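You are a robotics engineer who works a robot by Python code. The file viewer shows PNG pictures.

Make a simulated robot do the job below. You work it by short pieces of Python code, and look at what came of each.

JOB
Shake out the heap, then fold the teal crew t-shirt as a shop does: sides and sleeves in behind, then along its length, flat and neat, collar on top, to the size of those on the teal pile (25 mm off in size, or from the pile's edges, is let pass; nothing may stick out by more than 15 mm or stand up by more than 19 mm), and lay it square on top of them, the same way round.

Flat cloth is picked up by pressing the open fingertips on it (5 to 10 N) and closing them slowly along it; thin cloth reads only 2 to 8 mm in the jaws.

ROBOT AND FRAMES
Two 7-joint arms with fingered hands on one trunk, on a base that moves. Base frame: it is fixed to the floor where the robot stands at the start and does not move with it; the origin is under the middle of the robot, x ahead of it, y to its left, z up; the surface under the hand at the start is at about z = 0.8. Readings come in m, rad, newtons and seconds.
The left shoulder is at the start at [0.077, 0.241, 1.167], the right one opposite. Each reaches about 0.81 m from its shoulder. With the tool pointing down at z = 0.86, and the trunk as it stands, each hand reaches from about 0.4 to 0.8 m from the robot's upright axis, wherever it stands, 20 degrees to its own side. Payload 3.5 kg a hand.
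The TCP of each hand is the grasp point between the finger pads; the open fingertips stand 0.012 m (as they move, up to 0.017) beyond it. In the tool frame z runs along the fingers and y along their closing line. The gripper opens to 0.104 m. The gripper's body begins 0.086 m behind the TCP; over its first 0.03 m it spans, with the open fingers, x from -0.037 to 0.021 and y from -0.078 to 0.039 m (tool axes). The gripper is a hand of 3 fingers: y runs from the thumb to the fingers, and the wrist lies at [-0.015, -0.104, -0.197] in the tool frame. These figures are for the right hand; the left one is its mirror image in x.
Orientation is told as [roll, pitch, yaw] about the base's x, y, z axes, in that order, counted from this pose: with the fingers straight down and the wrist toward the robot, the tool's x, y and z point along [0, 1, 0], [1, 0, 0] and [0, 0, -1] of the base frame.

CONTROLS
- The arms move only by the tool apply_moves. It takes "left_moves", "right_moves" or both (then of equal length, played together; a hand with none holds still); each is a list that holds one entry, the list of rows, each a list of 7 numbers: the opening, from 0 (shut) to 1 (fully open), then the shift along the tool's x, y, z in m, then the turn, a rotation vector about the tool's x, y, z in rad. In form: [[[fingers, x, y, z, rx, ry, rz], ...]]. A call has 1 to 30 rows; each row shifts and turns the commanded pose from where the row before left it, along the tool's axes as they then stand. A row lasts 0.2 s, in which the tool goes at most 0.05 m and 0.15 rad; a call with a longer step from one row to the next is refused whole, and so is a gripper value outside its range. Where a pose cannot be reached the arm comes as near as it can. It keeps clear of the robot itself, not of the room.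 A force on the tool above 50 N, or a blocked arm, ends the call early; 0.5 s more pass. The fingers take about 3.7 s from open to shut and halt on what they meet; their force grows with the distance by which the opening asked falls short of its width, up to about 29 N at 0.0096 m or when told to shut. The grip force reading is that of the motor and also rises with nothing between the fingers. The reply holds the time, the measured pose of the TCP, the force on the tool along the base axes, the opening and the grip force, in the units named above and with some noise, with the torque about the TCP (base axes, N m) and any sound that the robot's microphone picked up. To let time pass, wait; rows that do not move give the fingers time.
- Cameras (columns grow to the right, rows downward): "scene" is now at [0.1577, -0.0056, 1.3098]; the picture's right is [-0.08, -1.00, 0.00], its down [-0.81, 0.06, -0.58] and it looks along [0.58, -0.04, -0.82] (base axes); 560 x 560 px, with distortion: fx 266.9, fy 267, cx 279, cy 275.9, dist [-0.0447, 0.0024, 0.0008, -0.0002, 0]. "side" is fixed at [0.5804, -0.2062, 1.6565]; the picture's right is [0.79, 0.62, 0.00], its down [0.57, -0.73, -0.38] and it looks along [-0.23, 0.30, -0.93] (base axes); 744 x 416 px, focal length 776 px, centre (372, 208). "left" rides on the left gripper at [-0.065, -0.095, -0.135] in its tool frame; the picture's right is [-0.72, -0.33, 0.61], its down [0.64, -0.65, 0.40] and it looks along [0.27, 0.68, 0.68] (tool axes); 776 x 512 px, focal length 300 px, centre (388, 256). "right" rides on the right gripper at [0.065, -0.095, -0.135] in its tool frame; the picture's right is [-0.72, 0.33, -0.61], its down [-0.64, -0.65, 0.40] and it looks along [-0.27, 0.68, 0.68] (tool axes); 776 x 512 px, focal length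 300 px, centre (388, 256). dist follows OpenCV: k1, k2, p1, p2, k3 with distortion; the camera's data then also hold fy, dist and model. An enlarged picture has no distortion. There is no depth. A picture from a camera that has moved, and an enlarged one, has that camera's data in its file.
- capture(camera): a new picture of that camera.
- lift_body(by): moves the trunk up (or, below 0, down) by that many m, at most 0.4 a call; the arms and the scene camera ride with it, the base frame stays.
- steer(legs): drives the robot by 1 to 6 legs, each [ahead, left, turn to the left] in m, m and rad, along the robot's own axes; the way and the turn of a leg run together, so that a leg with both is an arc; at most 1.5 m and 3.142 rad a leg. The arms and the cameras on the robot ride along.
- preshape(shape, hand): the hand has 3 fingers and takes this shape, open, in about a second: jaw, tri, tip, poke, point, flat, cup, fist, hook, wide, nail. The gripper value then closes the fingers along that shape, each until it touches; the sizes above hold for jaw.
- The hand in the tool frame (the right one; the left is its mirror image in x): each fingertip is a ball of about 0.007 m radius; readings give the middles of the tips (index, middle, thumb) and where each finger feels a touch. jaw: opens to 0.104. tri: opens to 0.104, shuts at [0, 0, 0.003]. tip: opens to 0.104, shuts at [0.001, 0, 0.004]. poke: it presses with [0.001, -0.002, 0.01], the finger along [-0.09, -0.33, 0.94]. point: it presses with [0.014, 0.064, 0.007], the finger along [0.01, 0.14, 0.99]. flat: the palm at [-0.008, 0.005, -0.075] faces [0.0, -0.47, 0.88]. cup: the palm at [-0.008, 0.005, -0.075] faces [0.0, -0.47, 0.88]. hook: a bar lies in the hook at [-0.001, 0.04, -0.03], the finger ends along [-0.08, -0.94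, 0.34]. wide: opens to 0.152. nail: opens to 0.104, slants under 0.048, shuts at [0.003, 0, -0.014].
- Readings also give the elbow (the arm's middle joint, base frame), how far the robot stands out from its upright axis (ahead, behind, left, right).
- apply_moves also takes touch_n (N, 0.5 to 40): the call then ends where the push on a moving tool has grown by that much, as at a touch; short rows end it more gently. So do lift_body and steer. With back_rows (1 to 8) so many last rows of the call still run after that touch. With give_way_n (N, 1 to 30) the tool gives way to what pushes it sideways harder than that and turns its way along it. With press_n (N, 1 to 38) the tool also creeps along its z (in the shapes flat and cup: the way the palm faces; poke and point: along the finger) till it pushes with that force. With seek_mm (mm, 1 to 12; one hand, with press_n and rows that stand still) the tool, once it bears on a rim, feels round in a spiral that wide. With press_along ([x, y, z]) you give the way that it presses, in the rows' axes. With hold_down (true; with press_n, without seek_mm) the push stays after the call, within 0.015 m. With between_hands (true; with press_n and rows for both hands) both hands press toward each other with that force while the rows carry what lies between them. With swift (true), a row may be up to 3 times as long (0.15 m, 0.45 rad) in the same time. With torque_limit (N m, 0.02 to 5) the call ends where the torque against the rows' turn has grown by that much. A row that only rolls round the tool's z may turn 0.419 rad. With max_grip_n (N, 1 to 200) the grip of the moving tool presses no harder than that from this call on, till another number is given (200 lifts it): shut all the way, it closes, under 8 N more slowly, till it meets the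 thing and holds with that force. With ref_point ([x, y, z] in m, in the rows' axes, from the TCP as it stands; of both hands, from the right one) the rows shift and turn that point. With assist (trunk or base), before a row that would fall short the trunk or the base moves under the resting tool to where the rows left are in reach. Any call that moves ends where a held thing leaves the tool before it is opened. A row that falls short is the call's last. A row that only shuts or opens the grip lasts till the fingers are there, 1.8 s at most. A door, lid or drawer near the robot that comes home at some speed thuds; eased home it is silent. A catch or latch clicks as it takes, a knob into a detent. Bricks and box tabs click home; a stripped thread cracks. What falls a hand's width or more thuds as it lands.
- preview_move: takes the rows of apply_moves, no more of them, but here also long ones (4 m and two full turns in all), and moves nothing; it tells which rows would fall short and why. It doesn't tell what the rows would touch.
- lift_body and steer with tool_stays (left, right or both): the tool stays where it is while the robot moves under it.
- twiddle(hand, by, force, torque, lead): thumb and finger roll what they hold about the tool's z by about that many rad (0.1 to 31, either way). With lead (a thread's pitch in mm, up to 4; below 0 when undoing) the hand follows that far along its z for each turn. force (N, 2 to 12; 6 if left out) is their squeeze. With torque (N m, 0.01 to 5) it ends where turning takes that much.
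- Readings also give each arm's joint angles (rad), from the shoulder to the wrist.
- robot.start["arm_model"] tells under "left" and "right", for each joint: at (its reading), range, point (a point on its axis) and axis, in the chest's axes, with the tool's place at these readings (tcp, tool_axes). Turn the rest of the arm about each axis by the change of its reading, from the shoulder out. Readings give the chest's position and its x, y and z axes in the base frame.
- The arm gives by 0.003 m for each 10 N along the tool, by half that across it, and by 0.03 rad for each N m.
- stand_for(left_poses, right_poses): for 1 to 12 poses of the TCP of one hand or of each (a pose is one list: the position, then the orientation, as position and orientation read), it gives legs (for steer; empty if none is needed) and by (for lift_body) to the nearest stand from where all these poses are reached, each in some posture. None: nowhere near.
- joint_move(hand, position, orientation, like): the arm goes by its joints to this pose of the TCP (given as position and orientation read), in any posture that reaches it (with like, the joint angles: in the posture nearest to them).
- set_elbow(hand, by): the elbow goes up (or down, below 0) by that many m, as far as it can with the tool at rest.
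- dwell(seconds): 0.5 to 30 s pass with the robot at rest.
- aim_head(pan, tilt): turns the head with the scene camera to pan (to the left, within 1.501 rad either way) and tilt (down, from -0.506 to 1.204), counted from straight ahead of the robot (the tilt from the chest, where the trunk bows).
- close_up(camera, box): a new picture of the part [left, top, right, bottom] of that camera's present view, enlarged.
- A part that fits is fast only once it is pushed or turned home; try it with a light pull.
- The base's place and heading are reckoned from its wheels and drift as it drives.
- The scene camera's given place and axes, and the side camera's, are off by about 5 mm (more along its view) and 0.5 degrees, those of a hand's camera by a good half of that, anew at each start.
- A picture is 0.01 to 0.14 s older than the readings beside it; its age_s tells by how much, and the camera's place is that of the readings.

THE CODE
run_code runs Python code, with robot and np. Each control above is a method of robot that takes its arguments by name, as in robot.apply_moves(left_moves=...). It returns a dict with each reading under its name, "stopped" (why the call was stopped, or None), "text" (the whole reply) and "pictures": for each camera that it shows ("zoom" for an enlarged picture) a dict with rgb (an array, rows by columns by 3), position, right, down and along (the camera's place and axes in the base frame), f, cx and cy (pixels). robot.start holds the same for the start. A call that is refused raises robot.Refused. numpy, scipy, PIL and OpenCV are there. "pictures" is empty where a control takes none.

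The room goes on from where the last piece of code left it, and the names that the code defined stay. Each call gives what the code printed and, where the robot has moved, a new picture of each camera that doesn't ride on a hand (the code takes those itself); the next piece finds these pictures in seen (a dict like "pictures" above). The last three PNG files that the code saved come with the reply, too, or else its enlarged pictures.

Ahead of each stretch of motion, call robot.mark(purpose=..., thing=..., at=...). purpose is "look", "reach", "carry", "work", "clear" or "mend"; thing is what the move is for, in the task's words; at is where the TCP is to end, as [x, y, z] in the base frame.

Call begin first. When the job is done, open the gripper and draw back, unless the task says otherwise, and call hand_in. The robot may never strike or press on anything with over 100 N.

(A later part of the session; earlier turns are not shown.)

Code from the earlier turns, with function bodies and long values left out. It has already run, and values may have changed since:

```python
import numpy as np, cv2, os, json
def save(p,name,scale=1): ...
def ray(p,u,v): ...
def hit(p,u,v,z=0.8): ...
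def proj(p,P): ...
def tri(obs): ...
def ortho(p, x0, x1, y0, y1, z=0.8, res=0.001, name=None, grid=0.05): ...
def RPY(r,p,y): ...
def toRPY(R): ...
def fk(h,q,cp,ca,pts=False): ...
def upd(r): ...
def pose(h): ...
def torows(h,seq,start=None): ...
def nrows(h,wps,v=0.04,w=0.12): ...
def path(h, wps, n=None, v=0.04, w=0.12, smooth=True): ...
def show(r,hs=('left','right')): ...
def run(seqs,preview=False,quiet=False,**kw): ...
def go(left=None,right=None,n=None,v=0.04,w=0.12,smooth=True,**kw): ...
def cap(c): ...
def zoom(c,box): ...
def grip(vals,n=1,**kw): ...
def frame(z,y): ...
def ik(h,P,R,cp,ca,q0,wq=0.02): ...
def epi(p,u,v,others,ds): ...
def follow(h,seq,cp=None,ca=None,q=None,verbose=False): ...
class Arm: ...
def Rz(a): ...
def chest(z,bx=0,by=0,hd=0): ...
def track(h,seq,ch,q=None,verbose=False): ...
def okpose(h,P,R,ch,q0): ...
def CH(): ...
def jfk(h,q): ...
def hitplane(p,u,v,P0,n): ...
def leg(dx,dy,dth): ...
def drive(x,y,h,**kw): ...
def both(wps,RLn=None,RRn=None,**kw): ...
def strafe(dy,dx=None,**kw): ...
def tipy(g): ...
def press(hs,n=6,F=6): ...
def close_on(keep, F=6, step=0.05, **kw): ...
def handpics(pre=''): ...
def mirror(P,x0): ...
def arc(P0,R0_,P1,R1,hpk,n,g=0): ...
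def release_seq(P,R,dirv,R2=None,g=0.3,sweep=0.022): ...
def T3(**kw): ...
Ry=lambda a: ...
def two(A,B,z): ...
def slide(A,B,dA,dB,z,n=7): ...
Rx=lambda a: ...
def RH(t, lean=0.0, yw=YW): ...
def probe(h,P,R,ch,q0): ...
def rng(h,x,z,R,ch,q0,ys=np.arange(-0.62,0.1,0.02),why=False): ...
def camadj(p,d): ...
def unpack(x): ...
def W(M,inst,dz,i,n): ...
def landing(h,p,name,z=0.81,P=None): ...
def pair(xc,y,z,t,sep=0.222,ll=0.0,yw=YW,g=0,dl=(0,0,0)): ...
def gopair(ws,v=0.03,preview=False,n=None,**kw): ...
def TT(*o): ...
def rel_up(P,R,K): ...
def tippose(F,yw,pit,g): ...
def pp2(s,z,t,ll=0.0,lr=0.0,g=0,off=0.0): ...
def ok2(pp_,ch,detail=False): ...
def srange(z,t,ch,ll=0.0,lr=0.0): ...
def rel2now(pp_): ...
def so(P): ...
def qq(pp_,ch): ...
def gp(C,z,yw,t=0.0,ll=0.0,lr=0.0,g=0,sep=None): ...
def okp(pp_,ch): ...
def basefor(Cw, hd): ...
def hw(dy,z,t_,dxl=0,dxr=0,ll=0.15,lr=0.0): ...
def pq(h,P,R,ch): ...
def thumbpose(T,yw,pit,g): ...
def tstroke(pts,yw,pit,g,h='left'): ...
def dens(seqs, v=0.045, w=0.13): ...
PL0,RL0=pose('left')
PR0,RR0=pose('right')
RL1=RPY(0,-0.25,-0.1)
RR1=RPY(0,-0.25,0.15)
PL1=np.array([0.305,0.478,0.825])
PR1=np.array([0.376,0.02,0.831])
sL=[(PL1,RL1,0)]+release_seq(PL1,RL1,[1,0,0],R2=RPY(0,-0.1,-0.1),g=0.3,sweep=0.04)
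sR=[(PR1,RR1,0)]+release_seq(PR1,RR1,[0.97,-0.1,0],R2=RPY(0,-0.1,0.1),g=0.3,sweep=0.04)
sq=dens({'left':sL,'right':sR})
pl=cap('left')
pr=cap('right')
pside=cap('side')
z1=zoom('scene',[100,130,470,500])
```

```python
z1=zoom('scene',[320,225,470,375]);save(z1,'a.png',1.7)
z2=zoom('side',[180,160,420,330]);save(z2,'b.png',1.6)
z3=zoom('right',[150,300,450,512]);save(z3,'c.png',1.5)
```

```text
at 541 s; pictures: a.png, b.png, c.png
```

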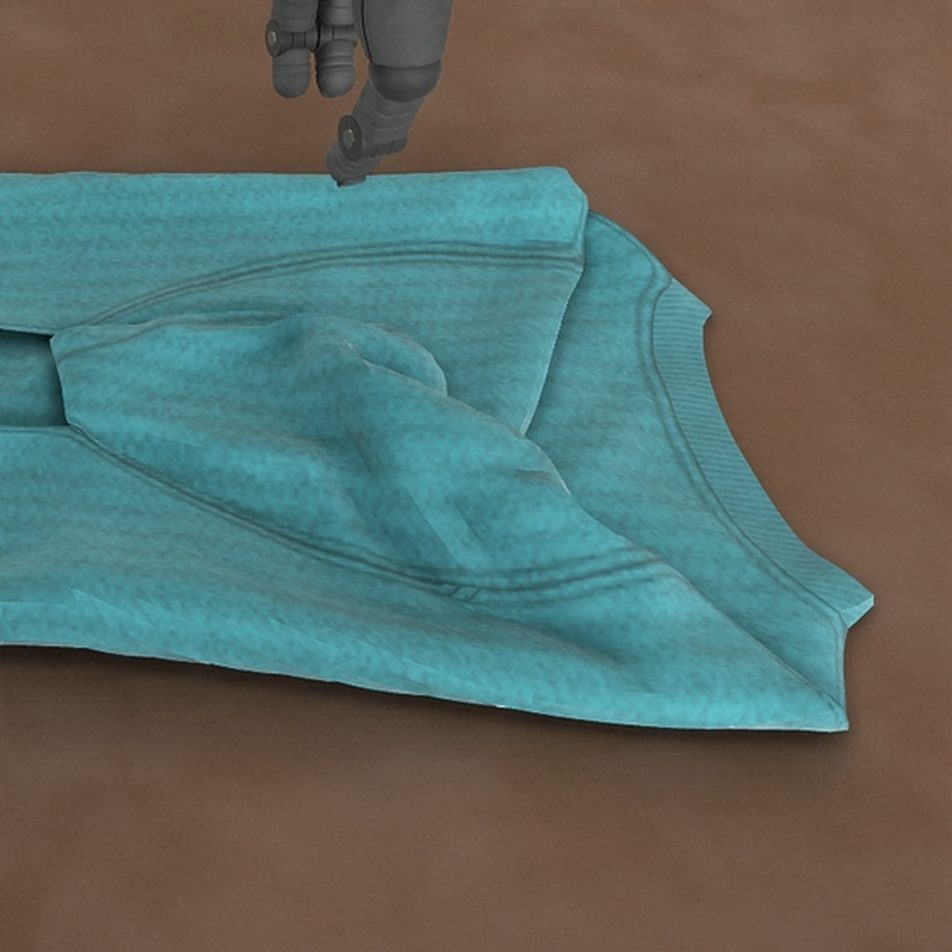

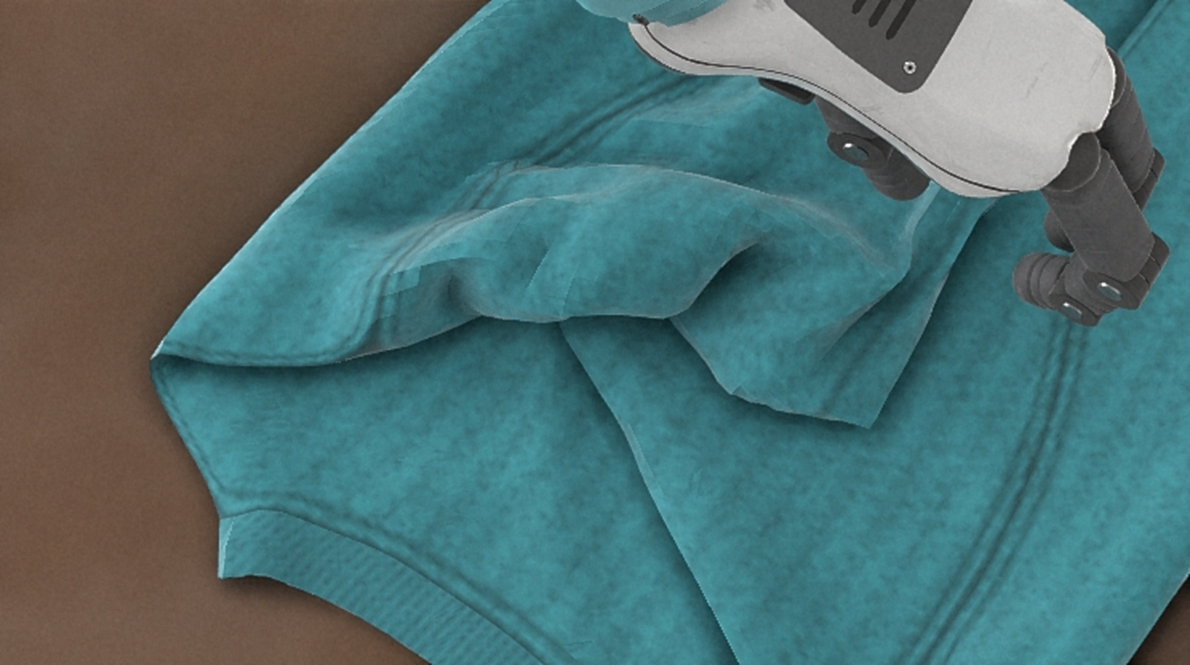

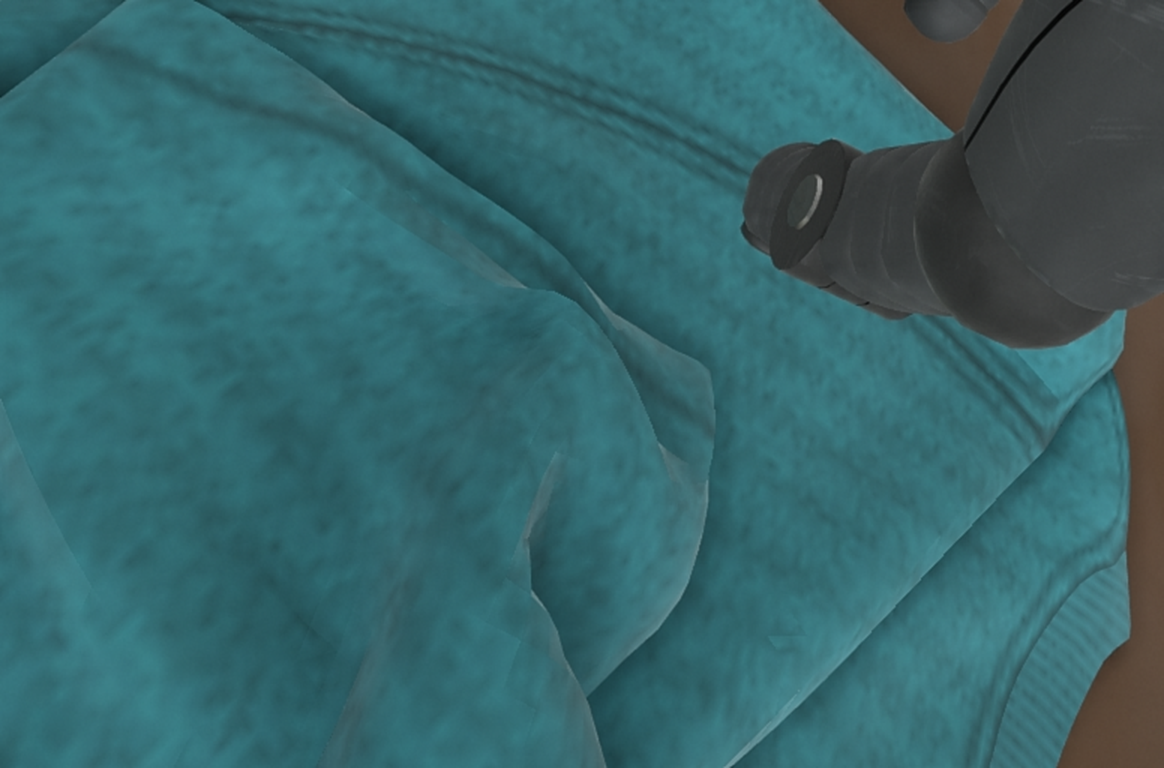

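```python
T_=hit(z3,710/1.5,370/1.5,0.817);print(T_, hit(z3,680/1.5,600/1.5,0.817), TT((z1,1.7,415,340),(z3,1.5,710,372)))
S=np.array([T_[0]-0.017,T_[1]+0.004,0]);D=np.array([0.036,-0.013,0])
pts=[S+[0,0.01,0.865],S+[-0.001,0.001,0.838],S+[0,0,0.824],S+[0,0,0.8165]]+[S+D*k/5+[0,0,0.8165] for k in range(1,6)]+[S+D*1.05+[0,0,0.826],S+D*1.05+[0,0,0.85],S+D*0.5+[0,0.0,0.89]]
robot.mark(purpose='mend',thing='teal t-shirt: smooth the near sleeve',at=[float(S[0]+D[0]+0.02),float(S[1]+D[1]),0.826])
seq=[thumbpose(p,0.1,-0.3,0.4) for p in pts]
sq=dens({'right':seq});print(track('right',sq['right'],CH()))
r=run(sq)
pr=cap('right');z1=zoom('scene',[320,225,470,375]);save(z1,'a.png',1.7)
z2=zoom('side',[180,160,420,330]);save(z2,'b.png',1.6)
```

```text
[ 0.3995 -0.0251  0.817 ] [ 0.3628 -0.0411  0.817 ] (array([ 0.4114, -0.0459,  0.7895]), array([0.008, 0.008]))
(array([ 1.7883,  0.8038, -1.7244,  1.5147, -2.3437,  0.7358, -2.1111]), np.float64(0.00018876057486528962), np.float64(0.518676980353427))
t 544.3 stopped: None
right [0.4268, -0.0252, 0.9007] [0.0, -0.305, 0.096] F [-0.7, 0.2, -0.8] w 0.0411 gf 0.0 q [2.016, 0.747, -2.087, 1.518, -2.342, 0.6, -1.883]
  > right joints allow a turn about the tool's z of: [1.92, -0.349]
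  > stops so far: 2
at 544 s; pictures: scene, side, a.png, b.png
```

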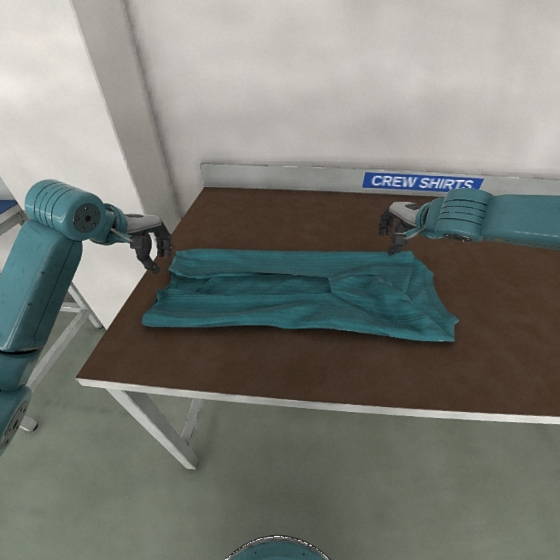

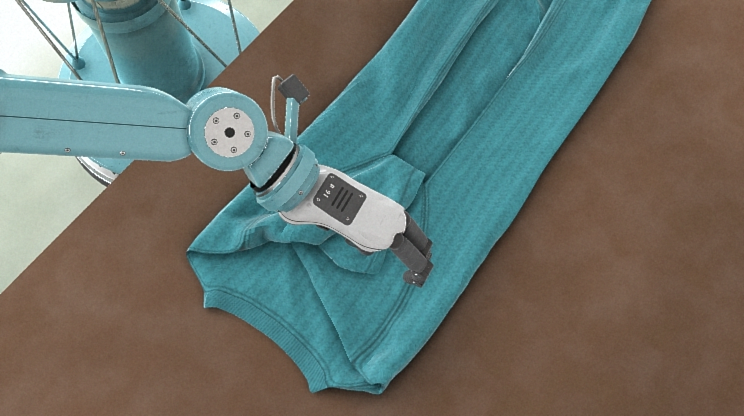

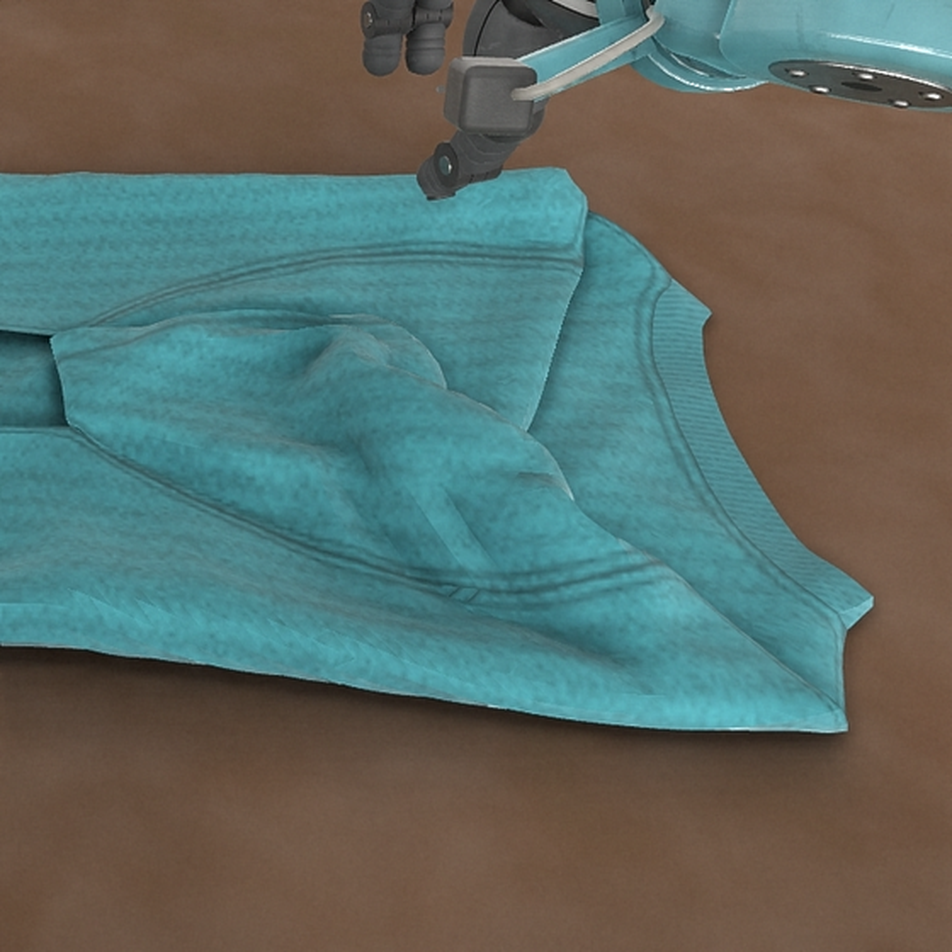

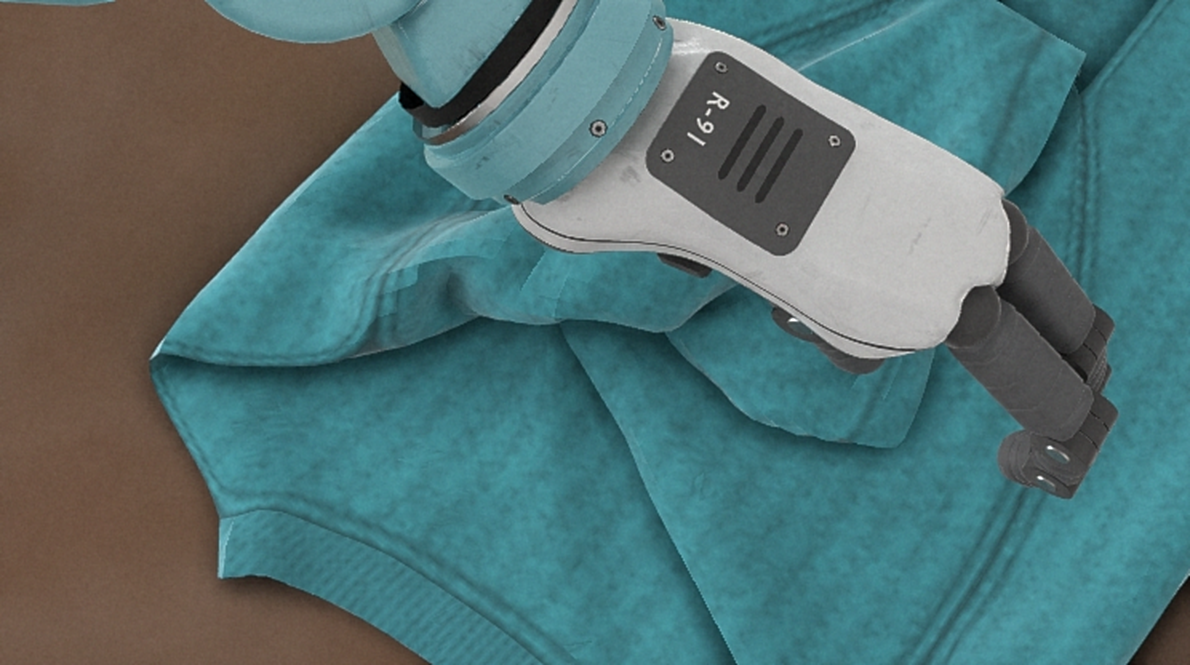

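```python
S=np.array([0.391,-0.025,0]);D=np.array([0.032,-0.015,0])
pts=[S+[0.003,0,0.86],S+[0,0,0.835],S+[0,0,0.821],S+[0,0,0.8128],S+[0,0,0.8128]]+[S+D*k/5+[0,0,0.8128] for k in range(1,6)]+[S+D+[0,0,0.824],S+D+[0,0,0.85],S+D+[0,0.03,0.885],S+D+[0,0.07,0.895]]
seq=[thumbpose(p,0.1,-0.3,0.4) for p in pts]
sq=dens({'right':seq});print(track('right',sq['right'],CH()))
r=run(sq)
pr=cap('right');z1=zoom('scene',[320,225,470,375]);save(z1,'a.png',1.7)
z2=zoom('side',[180,160,420,330]);save(z2,'b.png',1.6)
```

```text
(array([ 1.8027,  0.6198, -1.74  ,  1.3877, -2.3427,  0.7723, -2.0555]), np.float64(0.00028004373797805096), np.float64(0.5196872397957271))
t 547.8 stopped: None
right [0.4497, 0.0331, 0.9065] [-0.002, -0.295, 0.105] F [-0.2, -0.3, 0.0] w 0.0414 gf 0.1 q [2.018, 0.555, -2.098, 1.384, -2.258, 0.621, -1.864]
  > right joints allow a turn about the tool's z of: [1.571, -0.349]
  > stops so far: 2
at 548 s; pictures: scene, side, a.png, b.png
```

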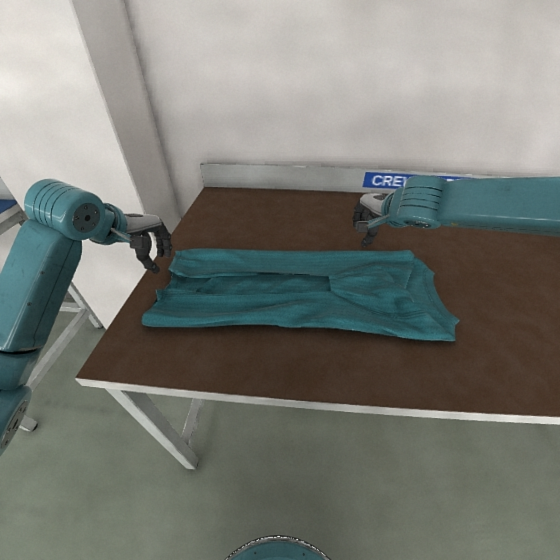

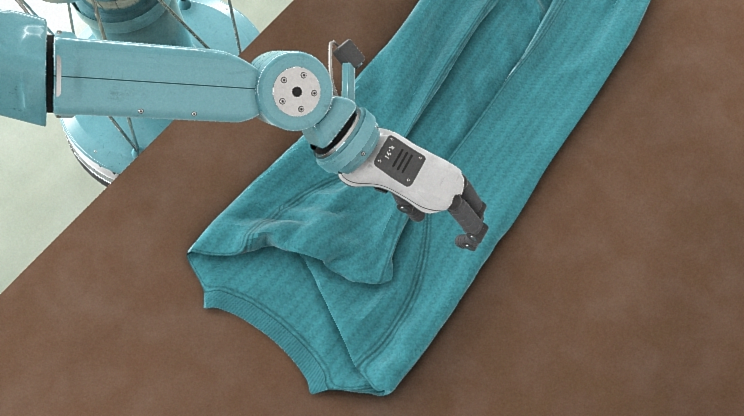

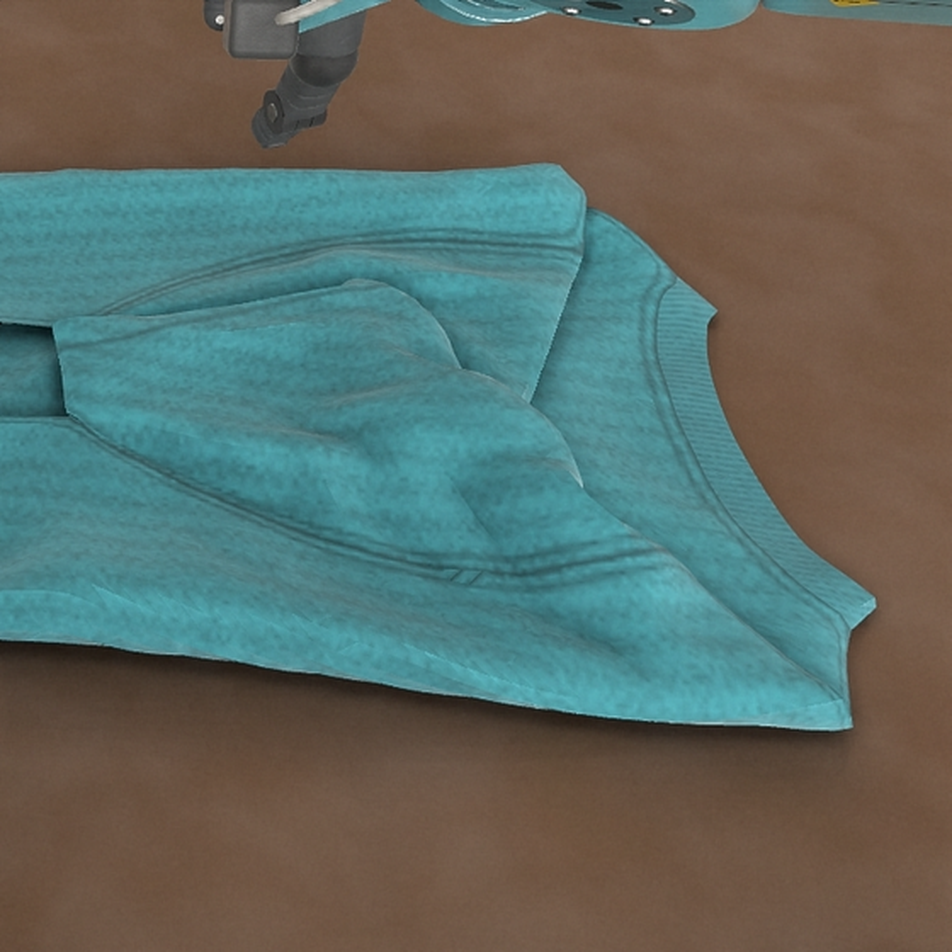

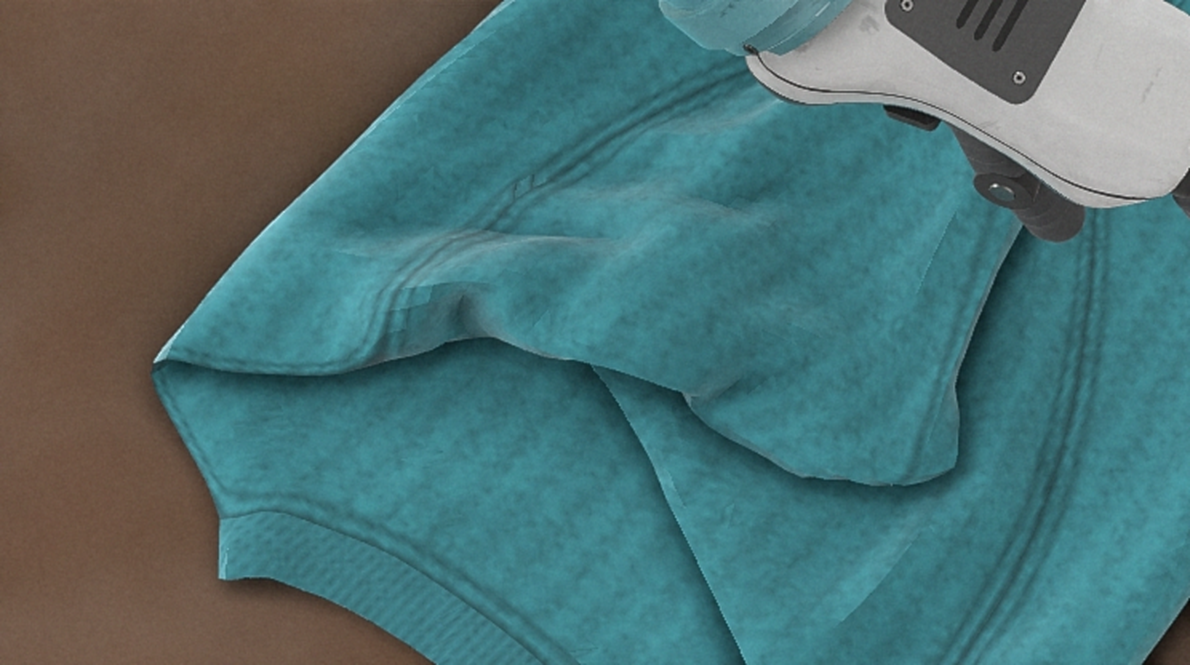

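```python
pl=cap('left');pside=cap('side');z1=zoom('scene',[100,130,470,500])
ortho(z1,0.15,0.58,-0.22,0.58,z=0.812,res=0.0007,name='a.png');ortho(pside,0.15,0.58,-0.22,0.58,z=0.812,res=0.0007,name='b.png')
z2=zoom('scene',[130,235,240,345]);save(z2,'c.png',1.6)
```

```text
at 548 s; pictures: a.png, b.png, c.png
```

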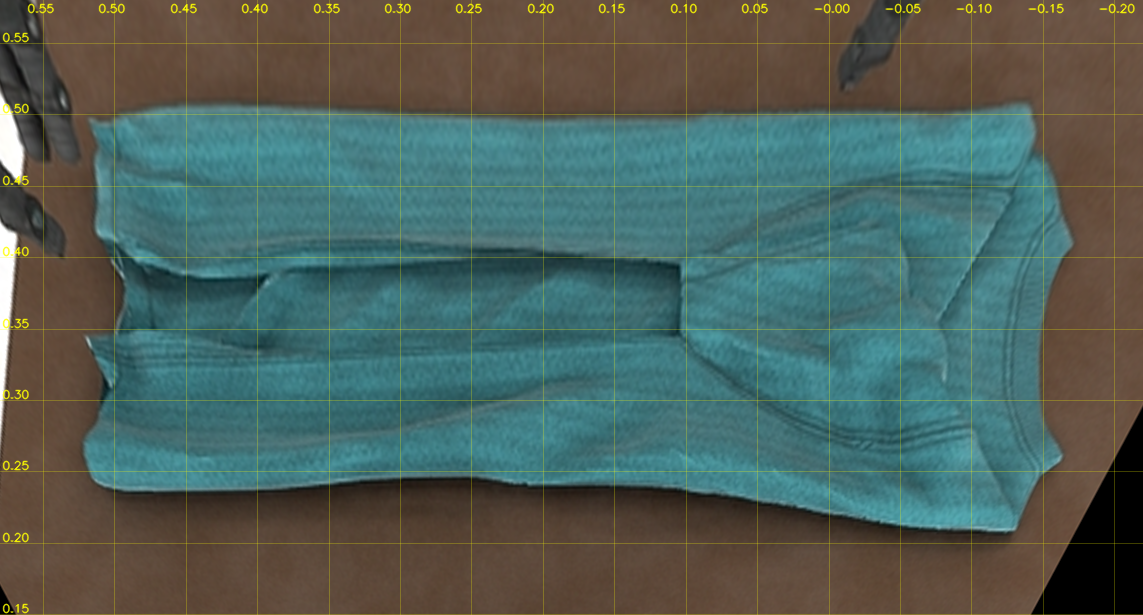

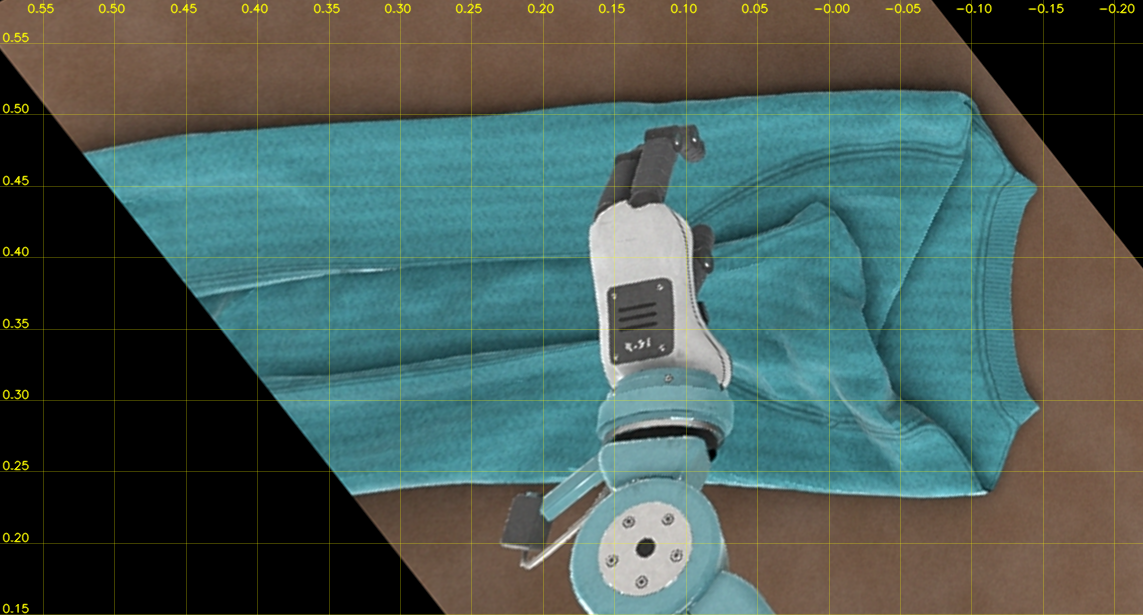

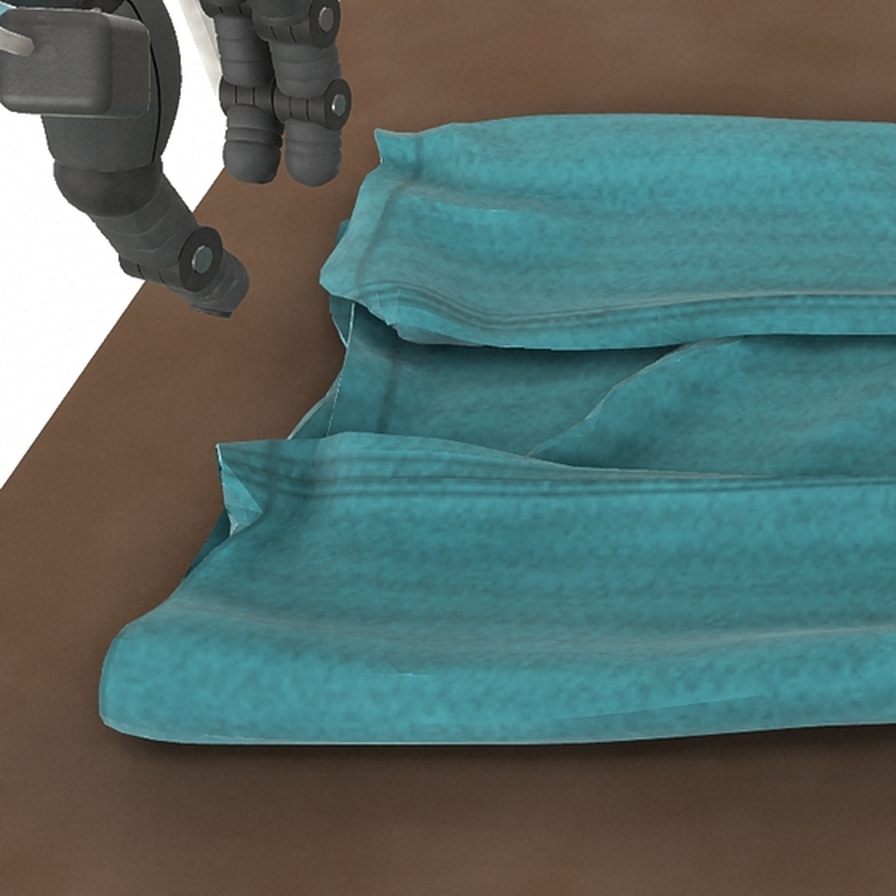

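```python
for yw in (-1.57,-1.3):
  print(yw,[pq('left',[x,y,0.812],RH(0,l,yw),CH()) for x,y,l in ((0.252,0.43,0),(0.256,0.37,0),(0.256,0.25,0),(0.49,0.43,0.1),(0.485,0.3,0.1))])
  print(yw,[pq('right',[x,y,0.812],RH(0,l,yw),CH()) for x,y,l in ((0.25,0.1,0),(0.237,0.0,0),(0.228,-0.06,0),(0.485,0.05,0.15),(0.48,-0.06,0.15))])
print([pq('left',[x,y,0.812],RPY(0,0,yw),CH()) for x,y,yw in ((0.252,0.43,1.57),(0.256,0.3,1.57),(0.49,0.43,1.57))])
```

```text
-1.57 [(1.44, 0.0001, 0.69, 0.49), (1.45, 0.0, 0.73, 0.49), (1.38, 0.0, 0.78, 0.49), (0.38, 0.0812, 0.35, 0.6), (0.13, 0.0783, 0.1, 0.59)]
-1.57 [(1.36, 0.0003, 0.29, 0.45), (1.64, 0.0002, 0.32, 0.44), (1.75, 0.0002, 0.33, 0.43), (0.08, 0.0601, 0.05, 0.58), (0.08, 0.041, 0.05, 0.6)]
-1.3 [(1.59, 0.0, 0.86, 0.46), (1.6, 0.0, 0.88, 0.47), (1.54, 0.0, 0.84, 0.46), (0.08, 0.0618, 0.05, 0.6), (0.08, 0.0582, 0.05, 0.6)]
-1.3 [(1.52, 0.0002, 0.35, 0.43), (1.78, 0.0002, 0.37, 0.41), (1.88, 0.0002, 0.37, 0.4), (0.08, 0.0379, 0.05, 0.58), (0.2, 0.0183, 0.16, 0.6)]
[(1.52, 0.0, 0.13, 0.46), (1.16, 0.0, 0.13, 0.46), (0.38, 0.0799, 0.35, 0.59)]
at 548 s; pictures: none, as the robot has not moved
```

```python
robot.mark(purpose='work',thing='teal t-shirt: press the near side fold flat',at=[0.25,0.43,0.812])
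RLp=RH(0,0,-1.55);RRp=RH(0,0,-1.68)
def pat(P,R,g=1.0,z=0.8115): 
    P=np.array([P[0],P[1],0.0]);return [(P+[0,0,zz],R,g) for zz in (0.83,0.818,z,z,0.822,0.845)]
n=13
sL=path('left',[(np.array([0.27,0.44,0.885]),RH(0,0,-1.3),0.9),(np.array([0.248,0.43,0.848]),RLp,1.0)],n)+pat((0.248,0.43),RLp)
sR=path('right',[(np.array([0.275,0.09,0.885]),RH(0,0,-1.35),0.9),(np.array([0.249,0.11,0.848]),RH(0,0,-1.6),1.0)],n)+pat((0.249,0.11),RH(0,0,-1.6))
sq=dens({'left':sL,'right':sR},w=0.145)
for h in sq: print(h,len(sq[h]),track(h,sq[h],CH()))
run(sq,preview=True)
```

```text
left 19 (array([ 1.2257,  0.7664, -0.9038,  1.5024,  1.6898, -1.4175, -0.9896]), np.float64(0.0001362890617848086), np.float64(0.5896721313793833))
right 19 (array([ 1.9852,  0.061 , -2.0883,  1.3502, -1.4621,  1.7453, -0.3361]), np.float64(0.00029991827204156764), np.float64(0.2618119201655045))
preview 19 rows: every row is in reach
left fingertips at the last pose, as now bent (base frame): [[0.243, 0.407, 0.841], [0.26, 0.408, 0.841], [0.248, 0.454, 0.842]]
right fingertips at the last pose, as now bent (base frame): [[0.255, 0.082, 0.84], [0.238, 0.083, 0.84], [0.25, 0.139, 0.841]]
at 548 s; pictures: scene, side
```

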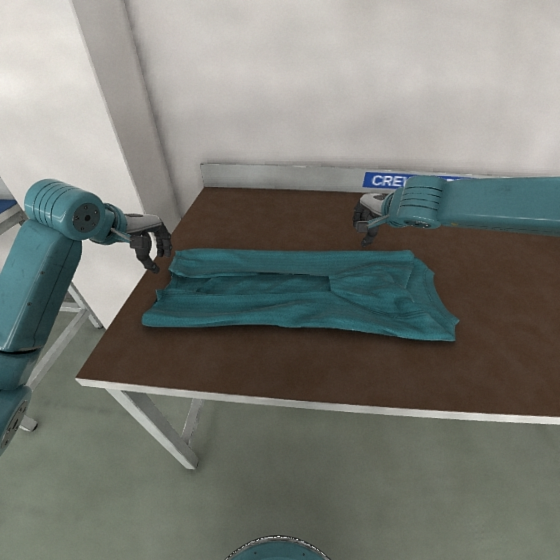

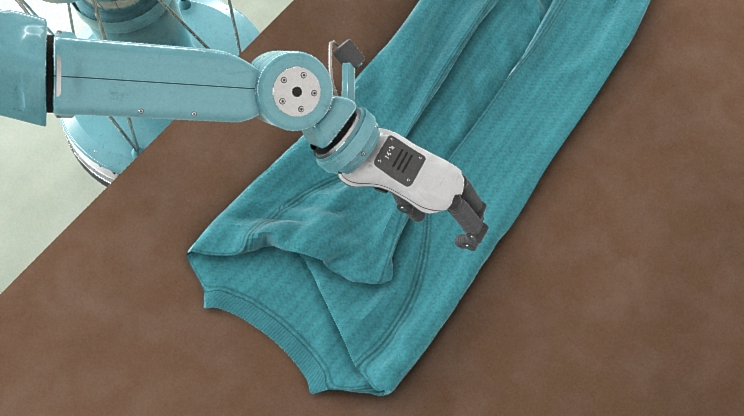

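```python
zb=zoom('scene',[130,250,400,400])
r=run({h:s_[:-2] for h,s_ in sq.items()})
r=run({h:s_[-2:]+[(s_[-1][0]+[0,-0.03,0.01],s_[-1][1],1.0)] for h,s_ in sq.items()},quiet=True)
za=zoom('scene',[130,250,400,400]);save(zb,'a.png',1.8);save(za,'b.png',1.8);pl=cap('left');save(pl,'c.png',1.2)
```

```text
t 551.7 stopped: None
left [0.2475, 0.429, 0.8148] [0.005, -0.01, -1.552] F [-1.8, -0.1, 6.9] w 0.1003 gf 0.0 q [0.942, 0.525, -0.429, 1.47, 1.344, -1.677, -1.068]
right [0.2491, 0.1103, 0.8133] [0.005, -0.009, -1.604] F [-1.1, 0.3, 6.6] w 0.1014 gf 0.0 q [1.817, 0.084, -1.96, 1.304, -1.648, 1.826, -0.323]
  > left joints allow a turn about the tool's z of: [2.094, -2.269]
  > right joints allow a turn about the tool's z of: [3.491, -2.443]
  > stops so far: 2
at 553 s; pictures: scene, side, a.png, b.png, c.png
```

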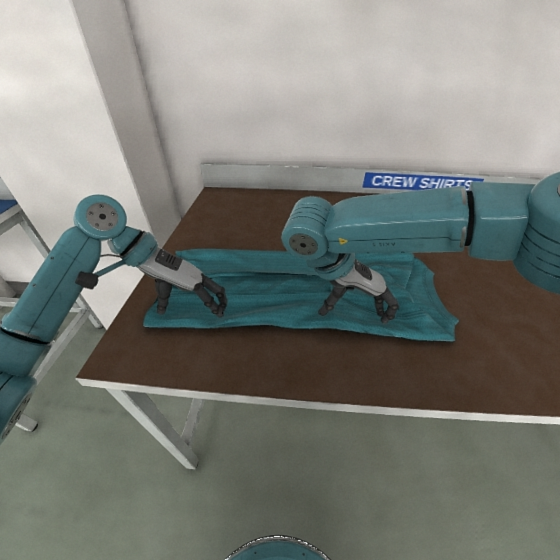

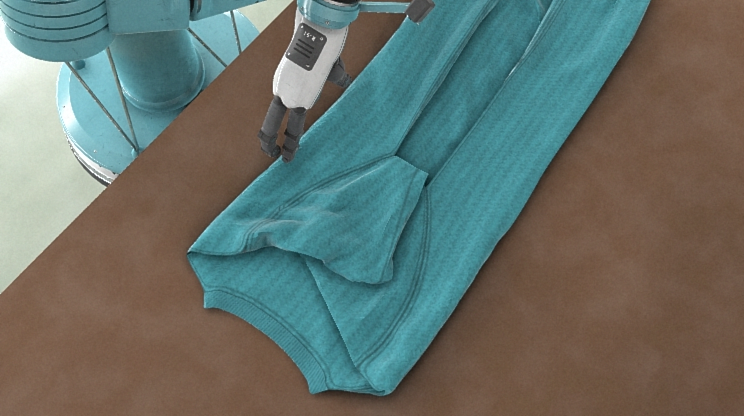

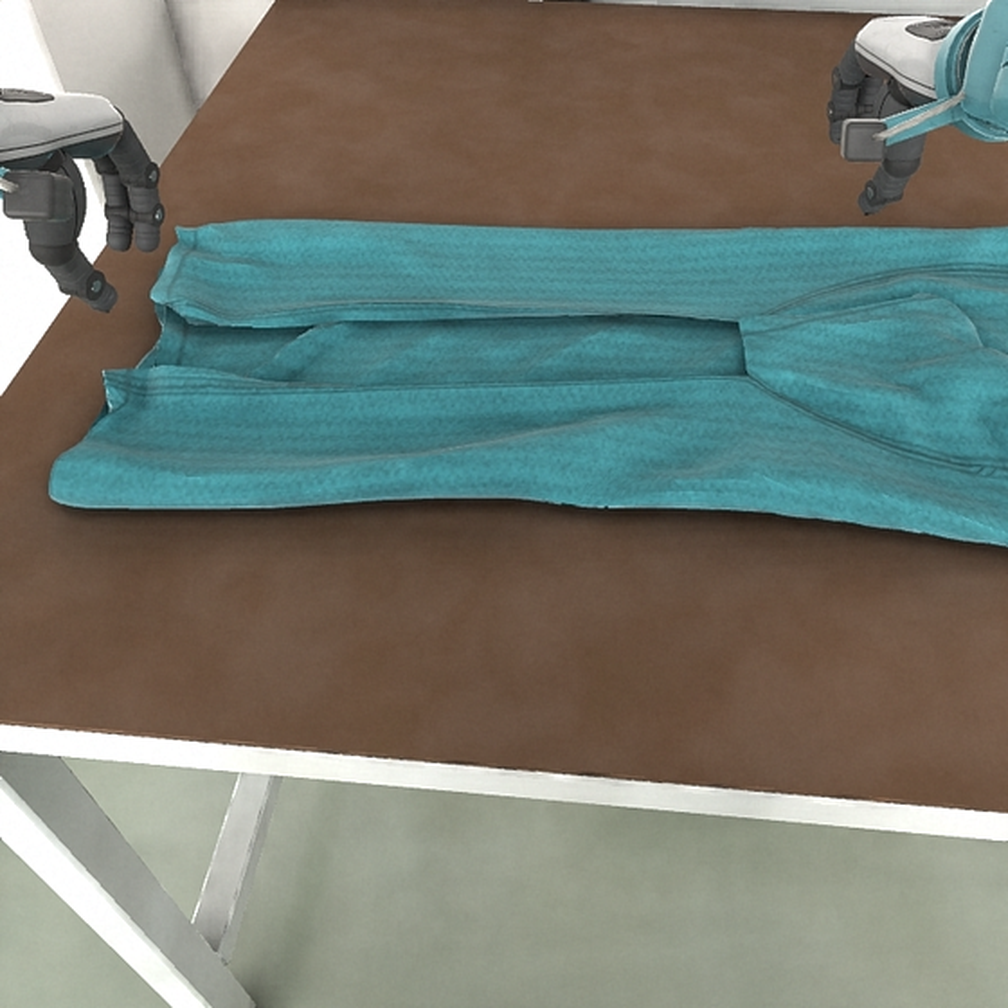

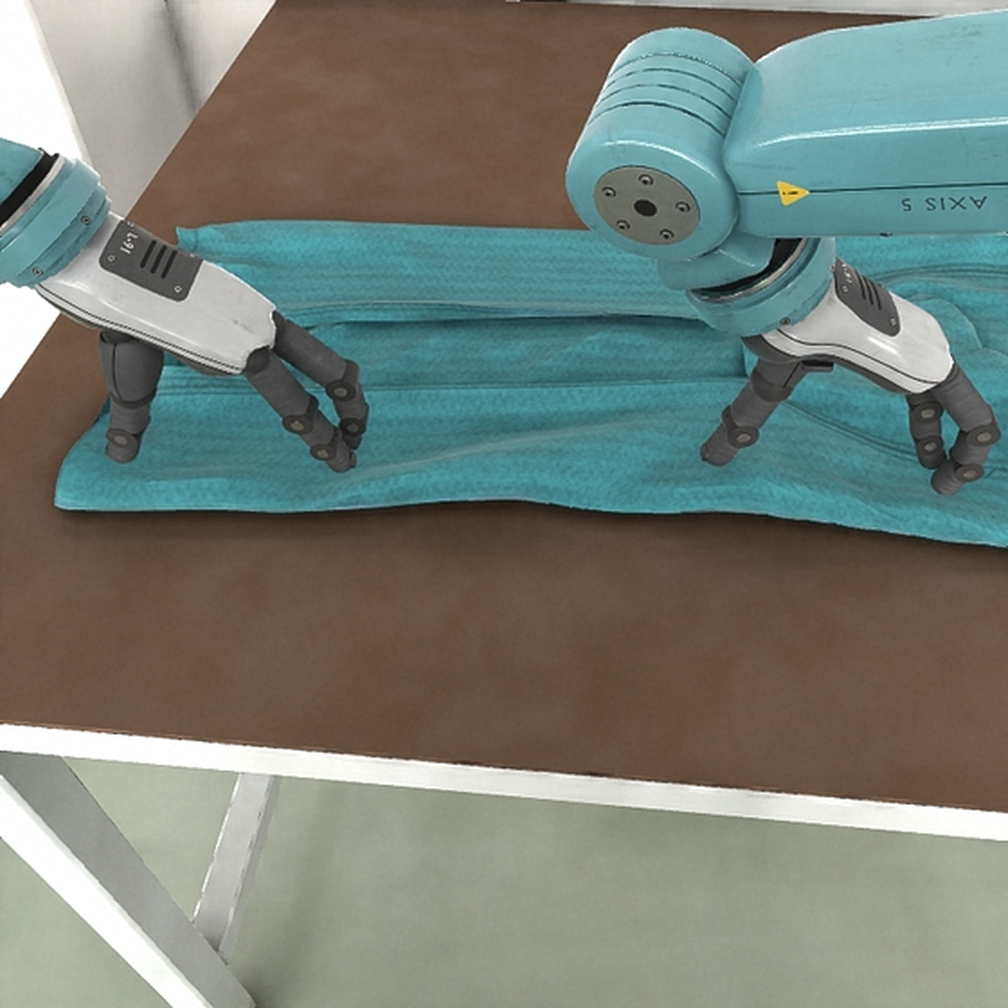

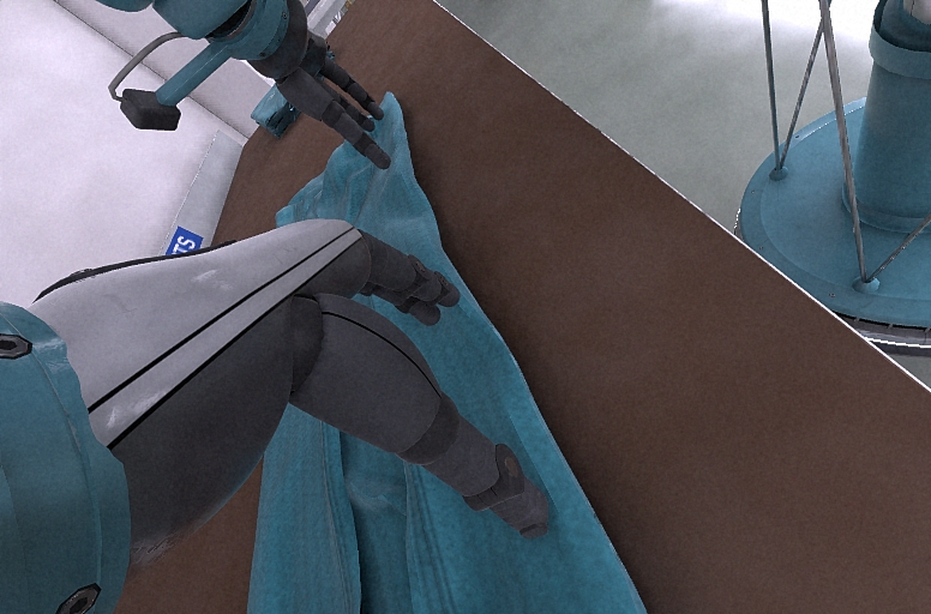

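```python
def pats(h,items):
    out=[]
    for (x,y),yw,g,lean in items:
        R=RH(0,lean,yw);out+=[(np.array([x,y,0.843]),R,g)]+pat((x,y),R,g)
    return out
sq=dens({'left':pats('left',[((0.249,0.37),-1.55,1.0,0),((0.254,0.255),-1.57,0.5,0)]),'right':pats('right',[((0.24,0.05),-1.72,1.0,0),((0.222,-0.08),-1.64,0.5,0)])})
for h in sq: print(h,len(sq[h]),track(h,sq[h],CH()))
r=run(sq)
za=zoom('scene',[100,130,470,500]);ortho(za,0.15,0.58,-0.22,0.58,z=0.812,res=0.0007,name='a.png')
```

```text
left 16 (array([ 1.3219,  0.3771, -1.051 ,  1.4269,  1.4974, -1.3122, -0.7108]), np.float64(0.00016479508816135018), np.float64(0.6948946530154609))
right 16 (array([ 2.0205,  0.6662, -2.1015,  1.788 , -1.7278,  1.7504, -0.4072]), np.float64(0.00026205346683891756), np.float64(0.2567239074557175))
t 556.6 stopped: stopped in row 16 (right hand): the held thing left the tool; the commanded pose is now the measured one
left [0.2537, 0.2544, 0.8442] [-0.005, 0.0, -1.569] F [-0.4, 0.2, 0.0] w 0.0422 gf 0.0 q [1.122, 0.211, -0.677, 1.424, 1.208, -1.581, -0.768]
right [0.2218, -0.0803, 0.8447] [0.005, 0.002, -1.644] F [-0.3, -0.4, -1.0] w 0.0474 gf 0.1 q [2.084, 0.637, -2.19, 1.792, -1.681, 1.688, -0.391]
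  > left joints allow a turn about the tool's z of: [1.222, -1.92]
  > right joints allow a turn about the tool's z of: [3.84, -2.094]
  > stops so far: 2
  > stopped in row 16 (right hand): the held thing left the tool; the commanded pose is now the measured one
at 557 s; pictures: scene, side, a.png
```

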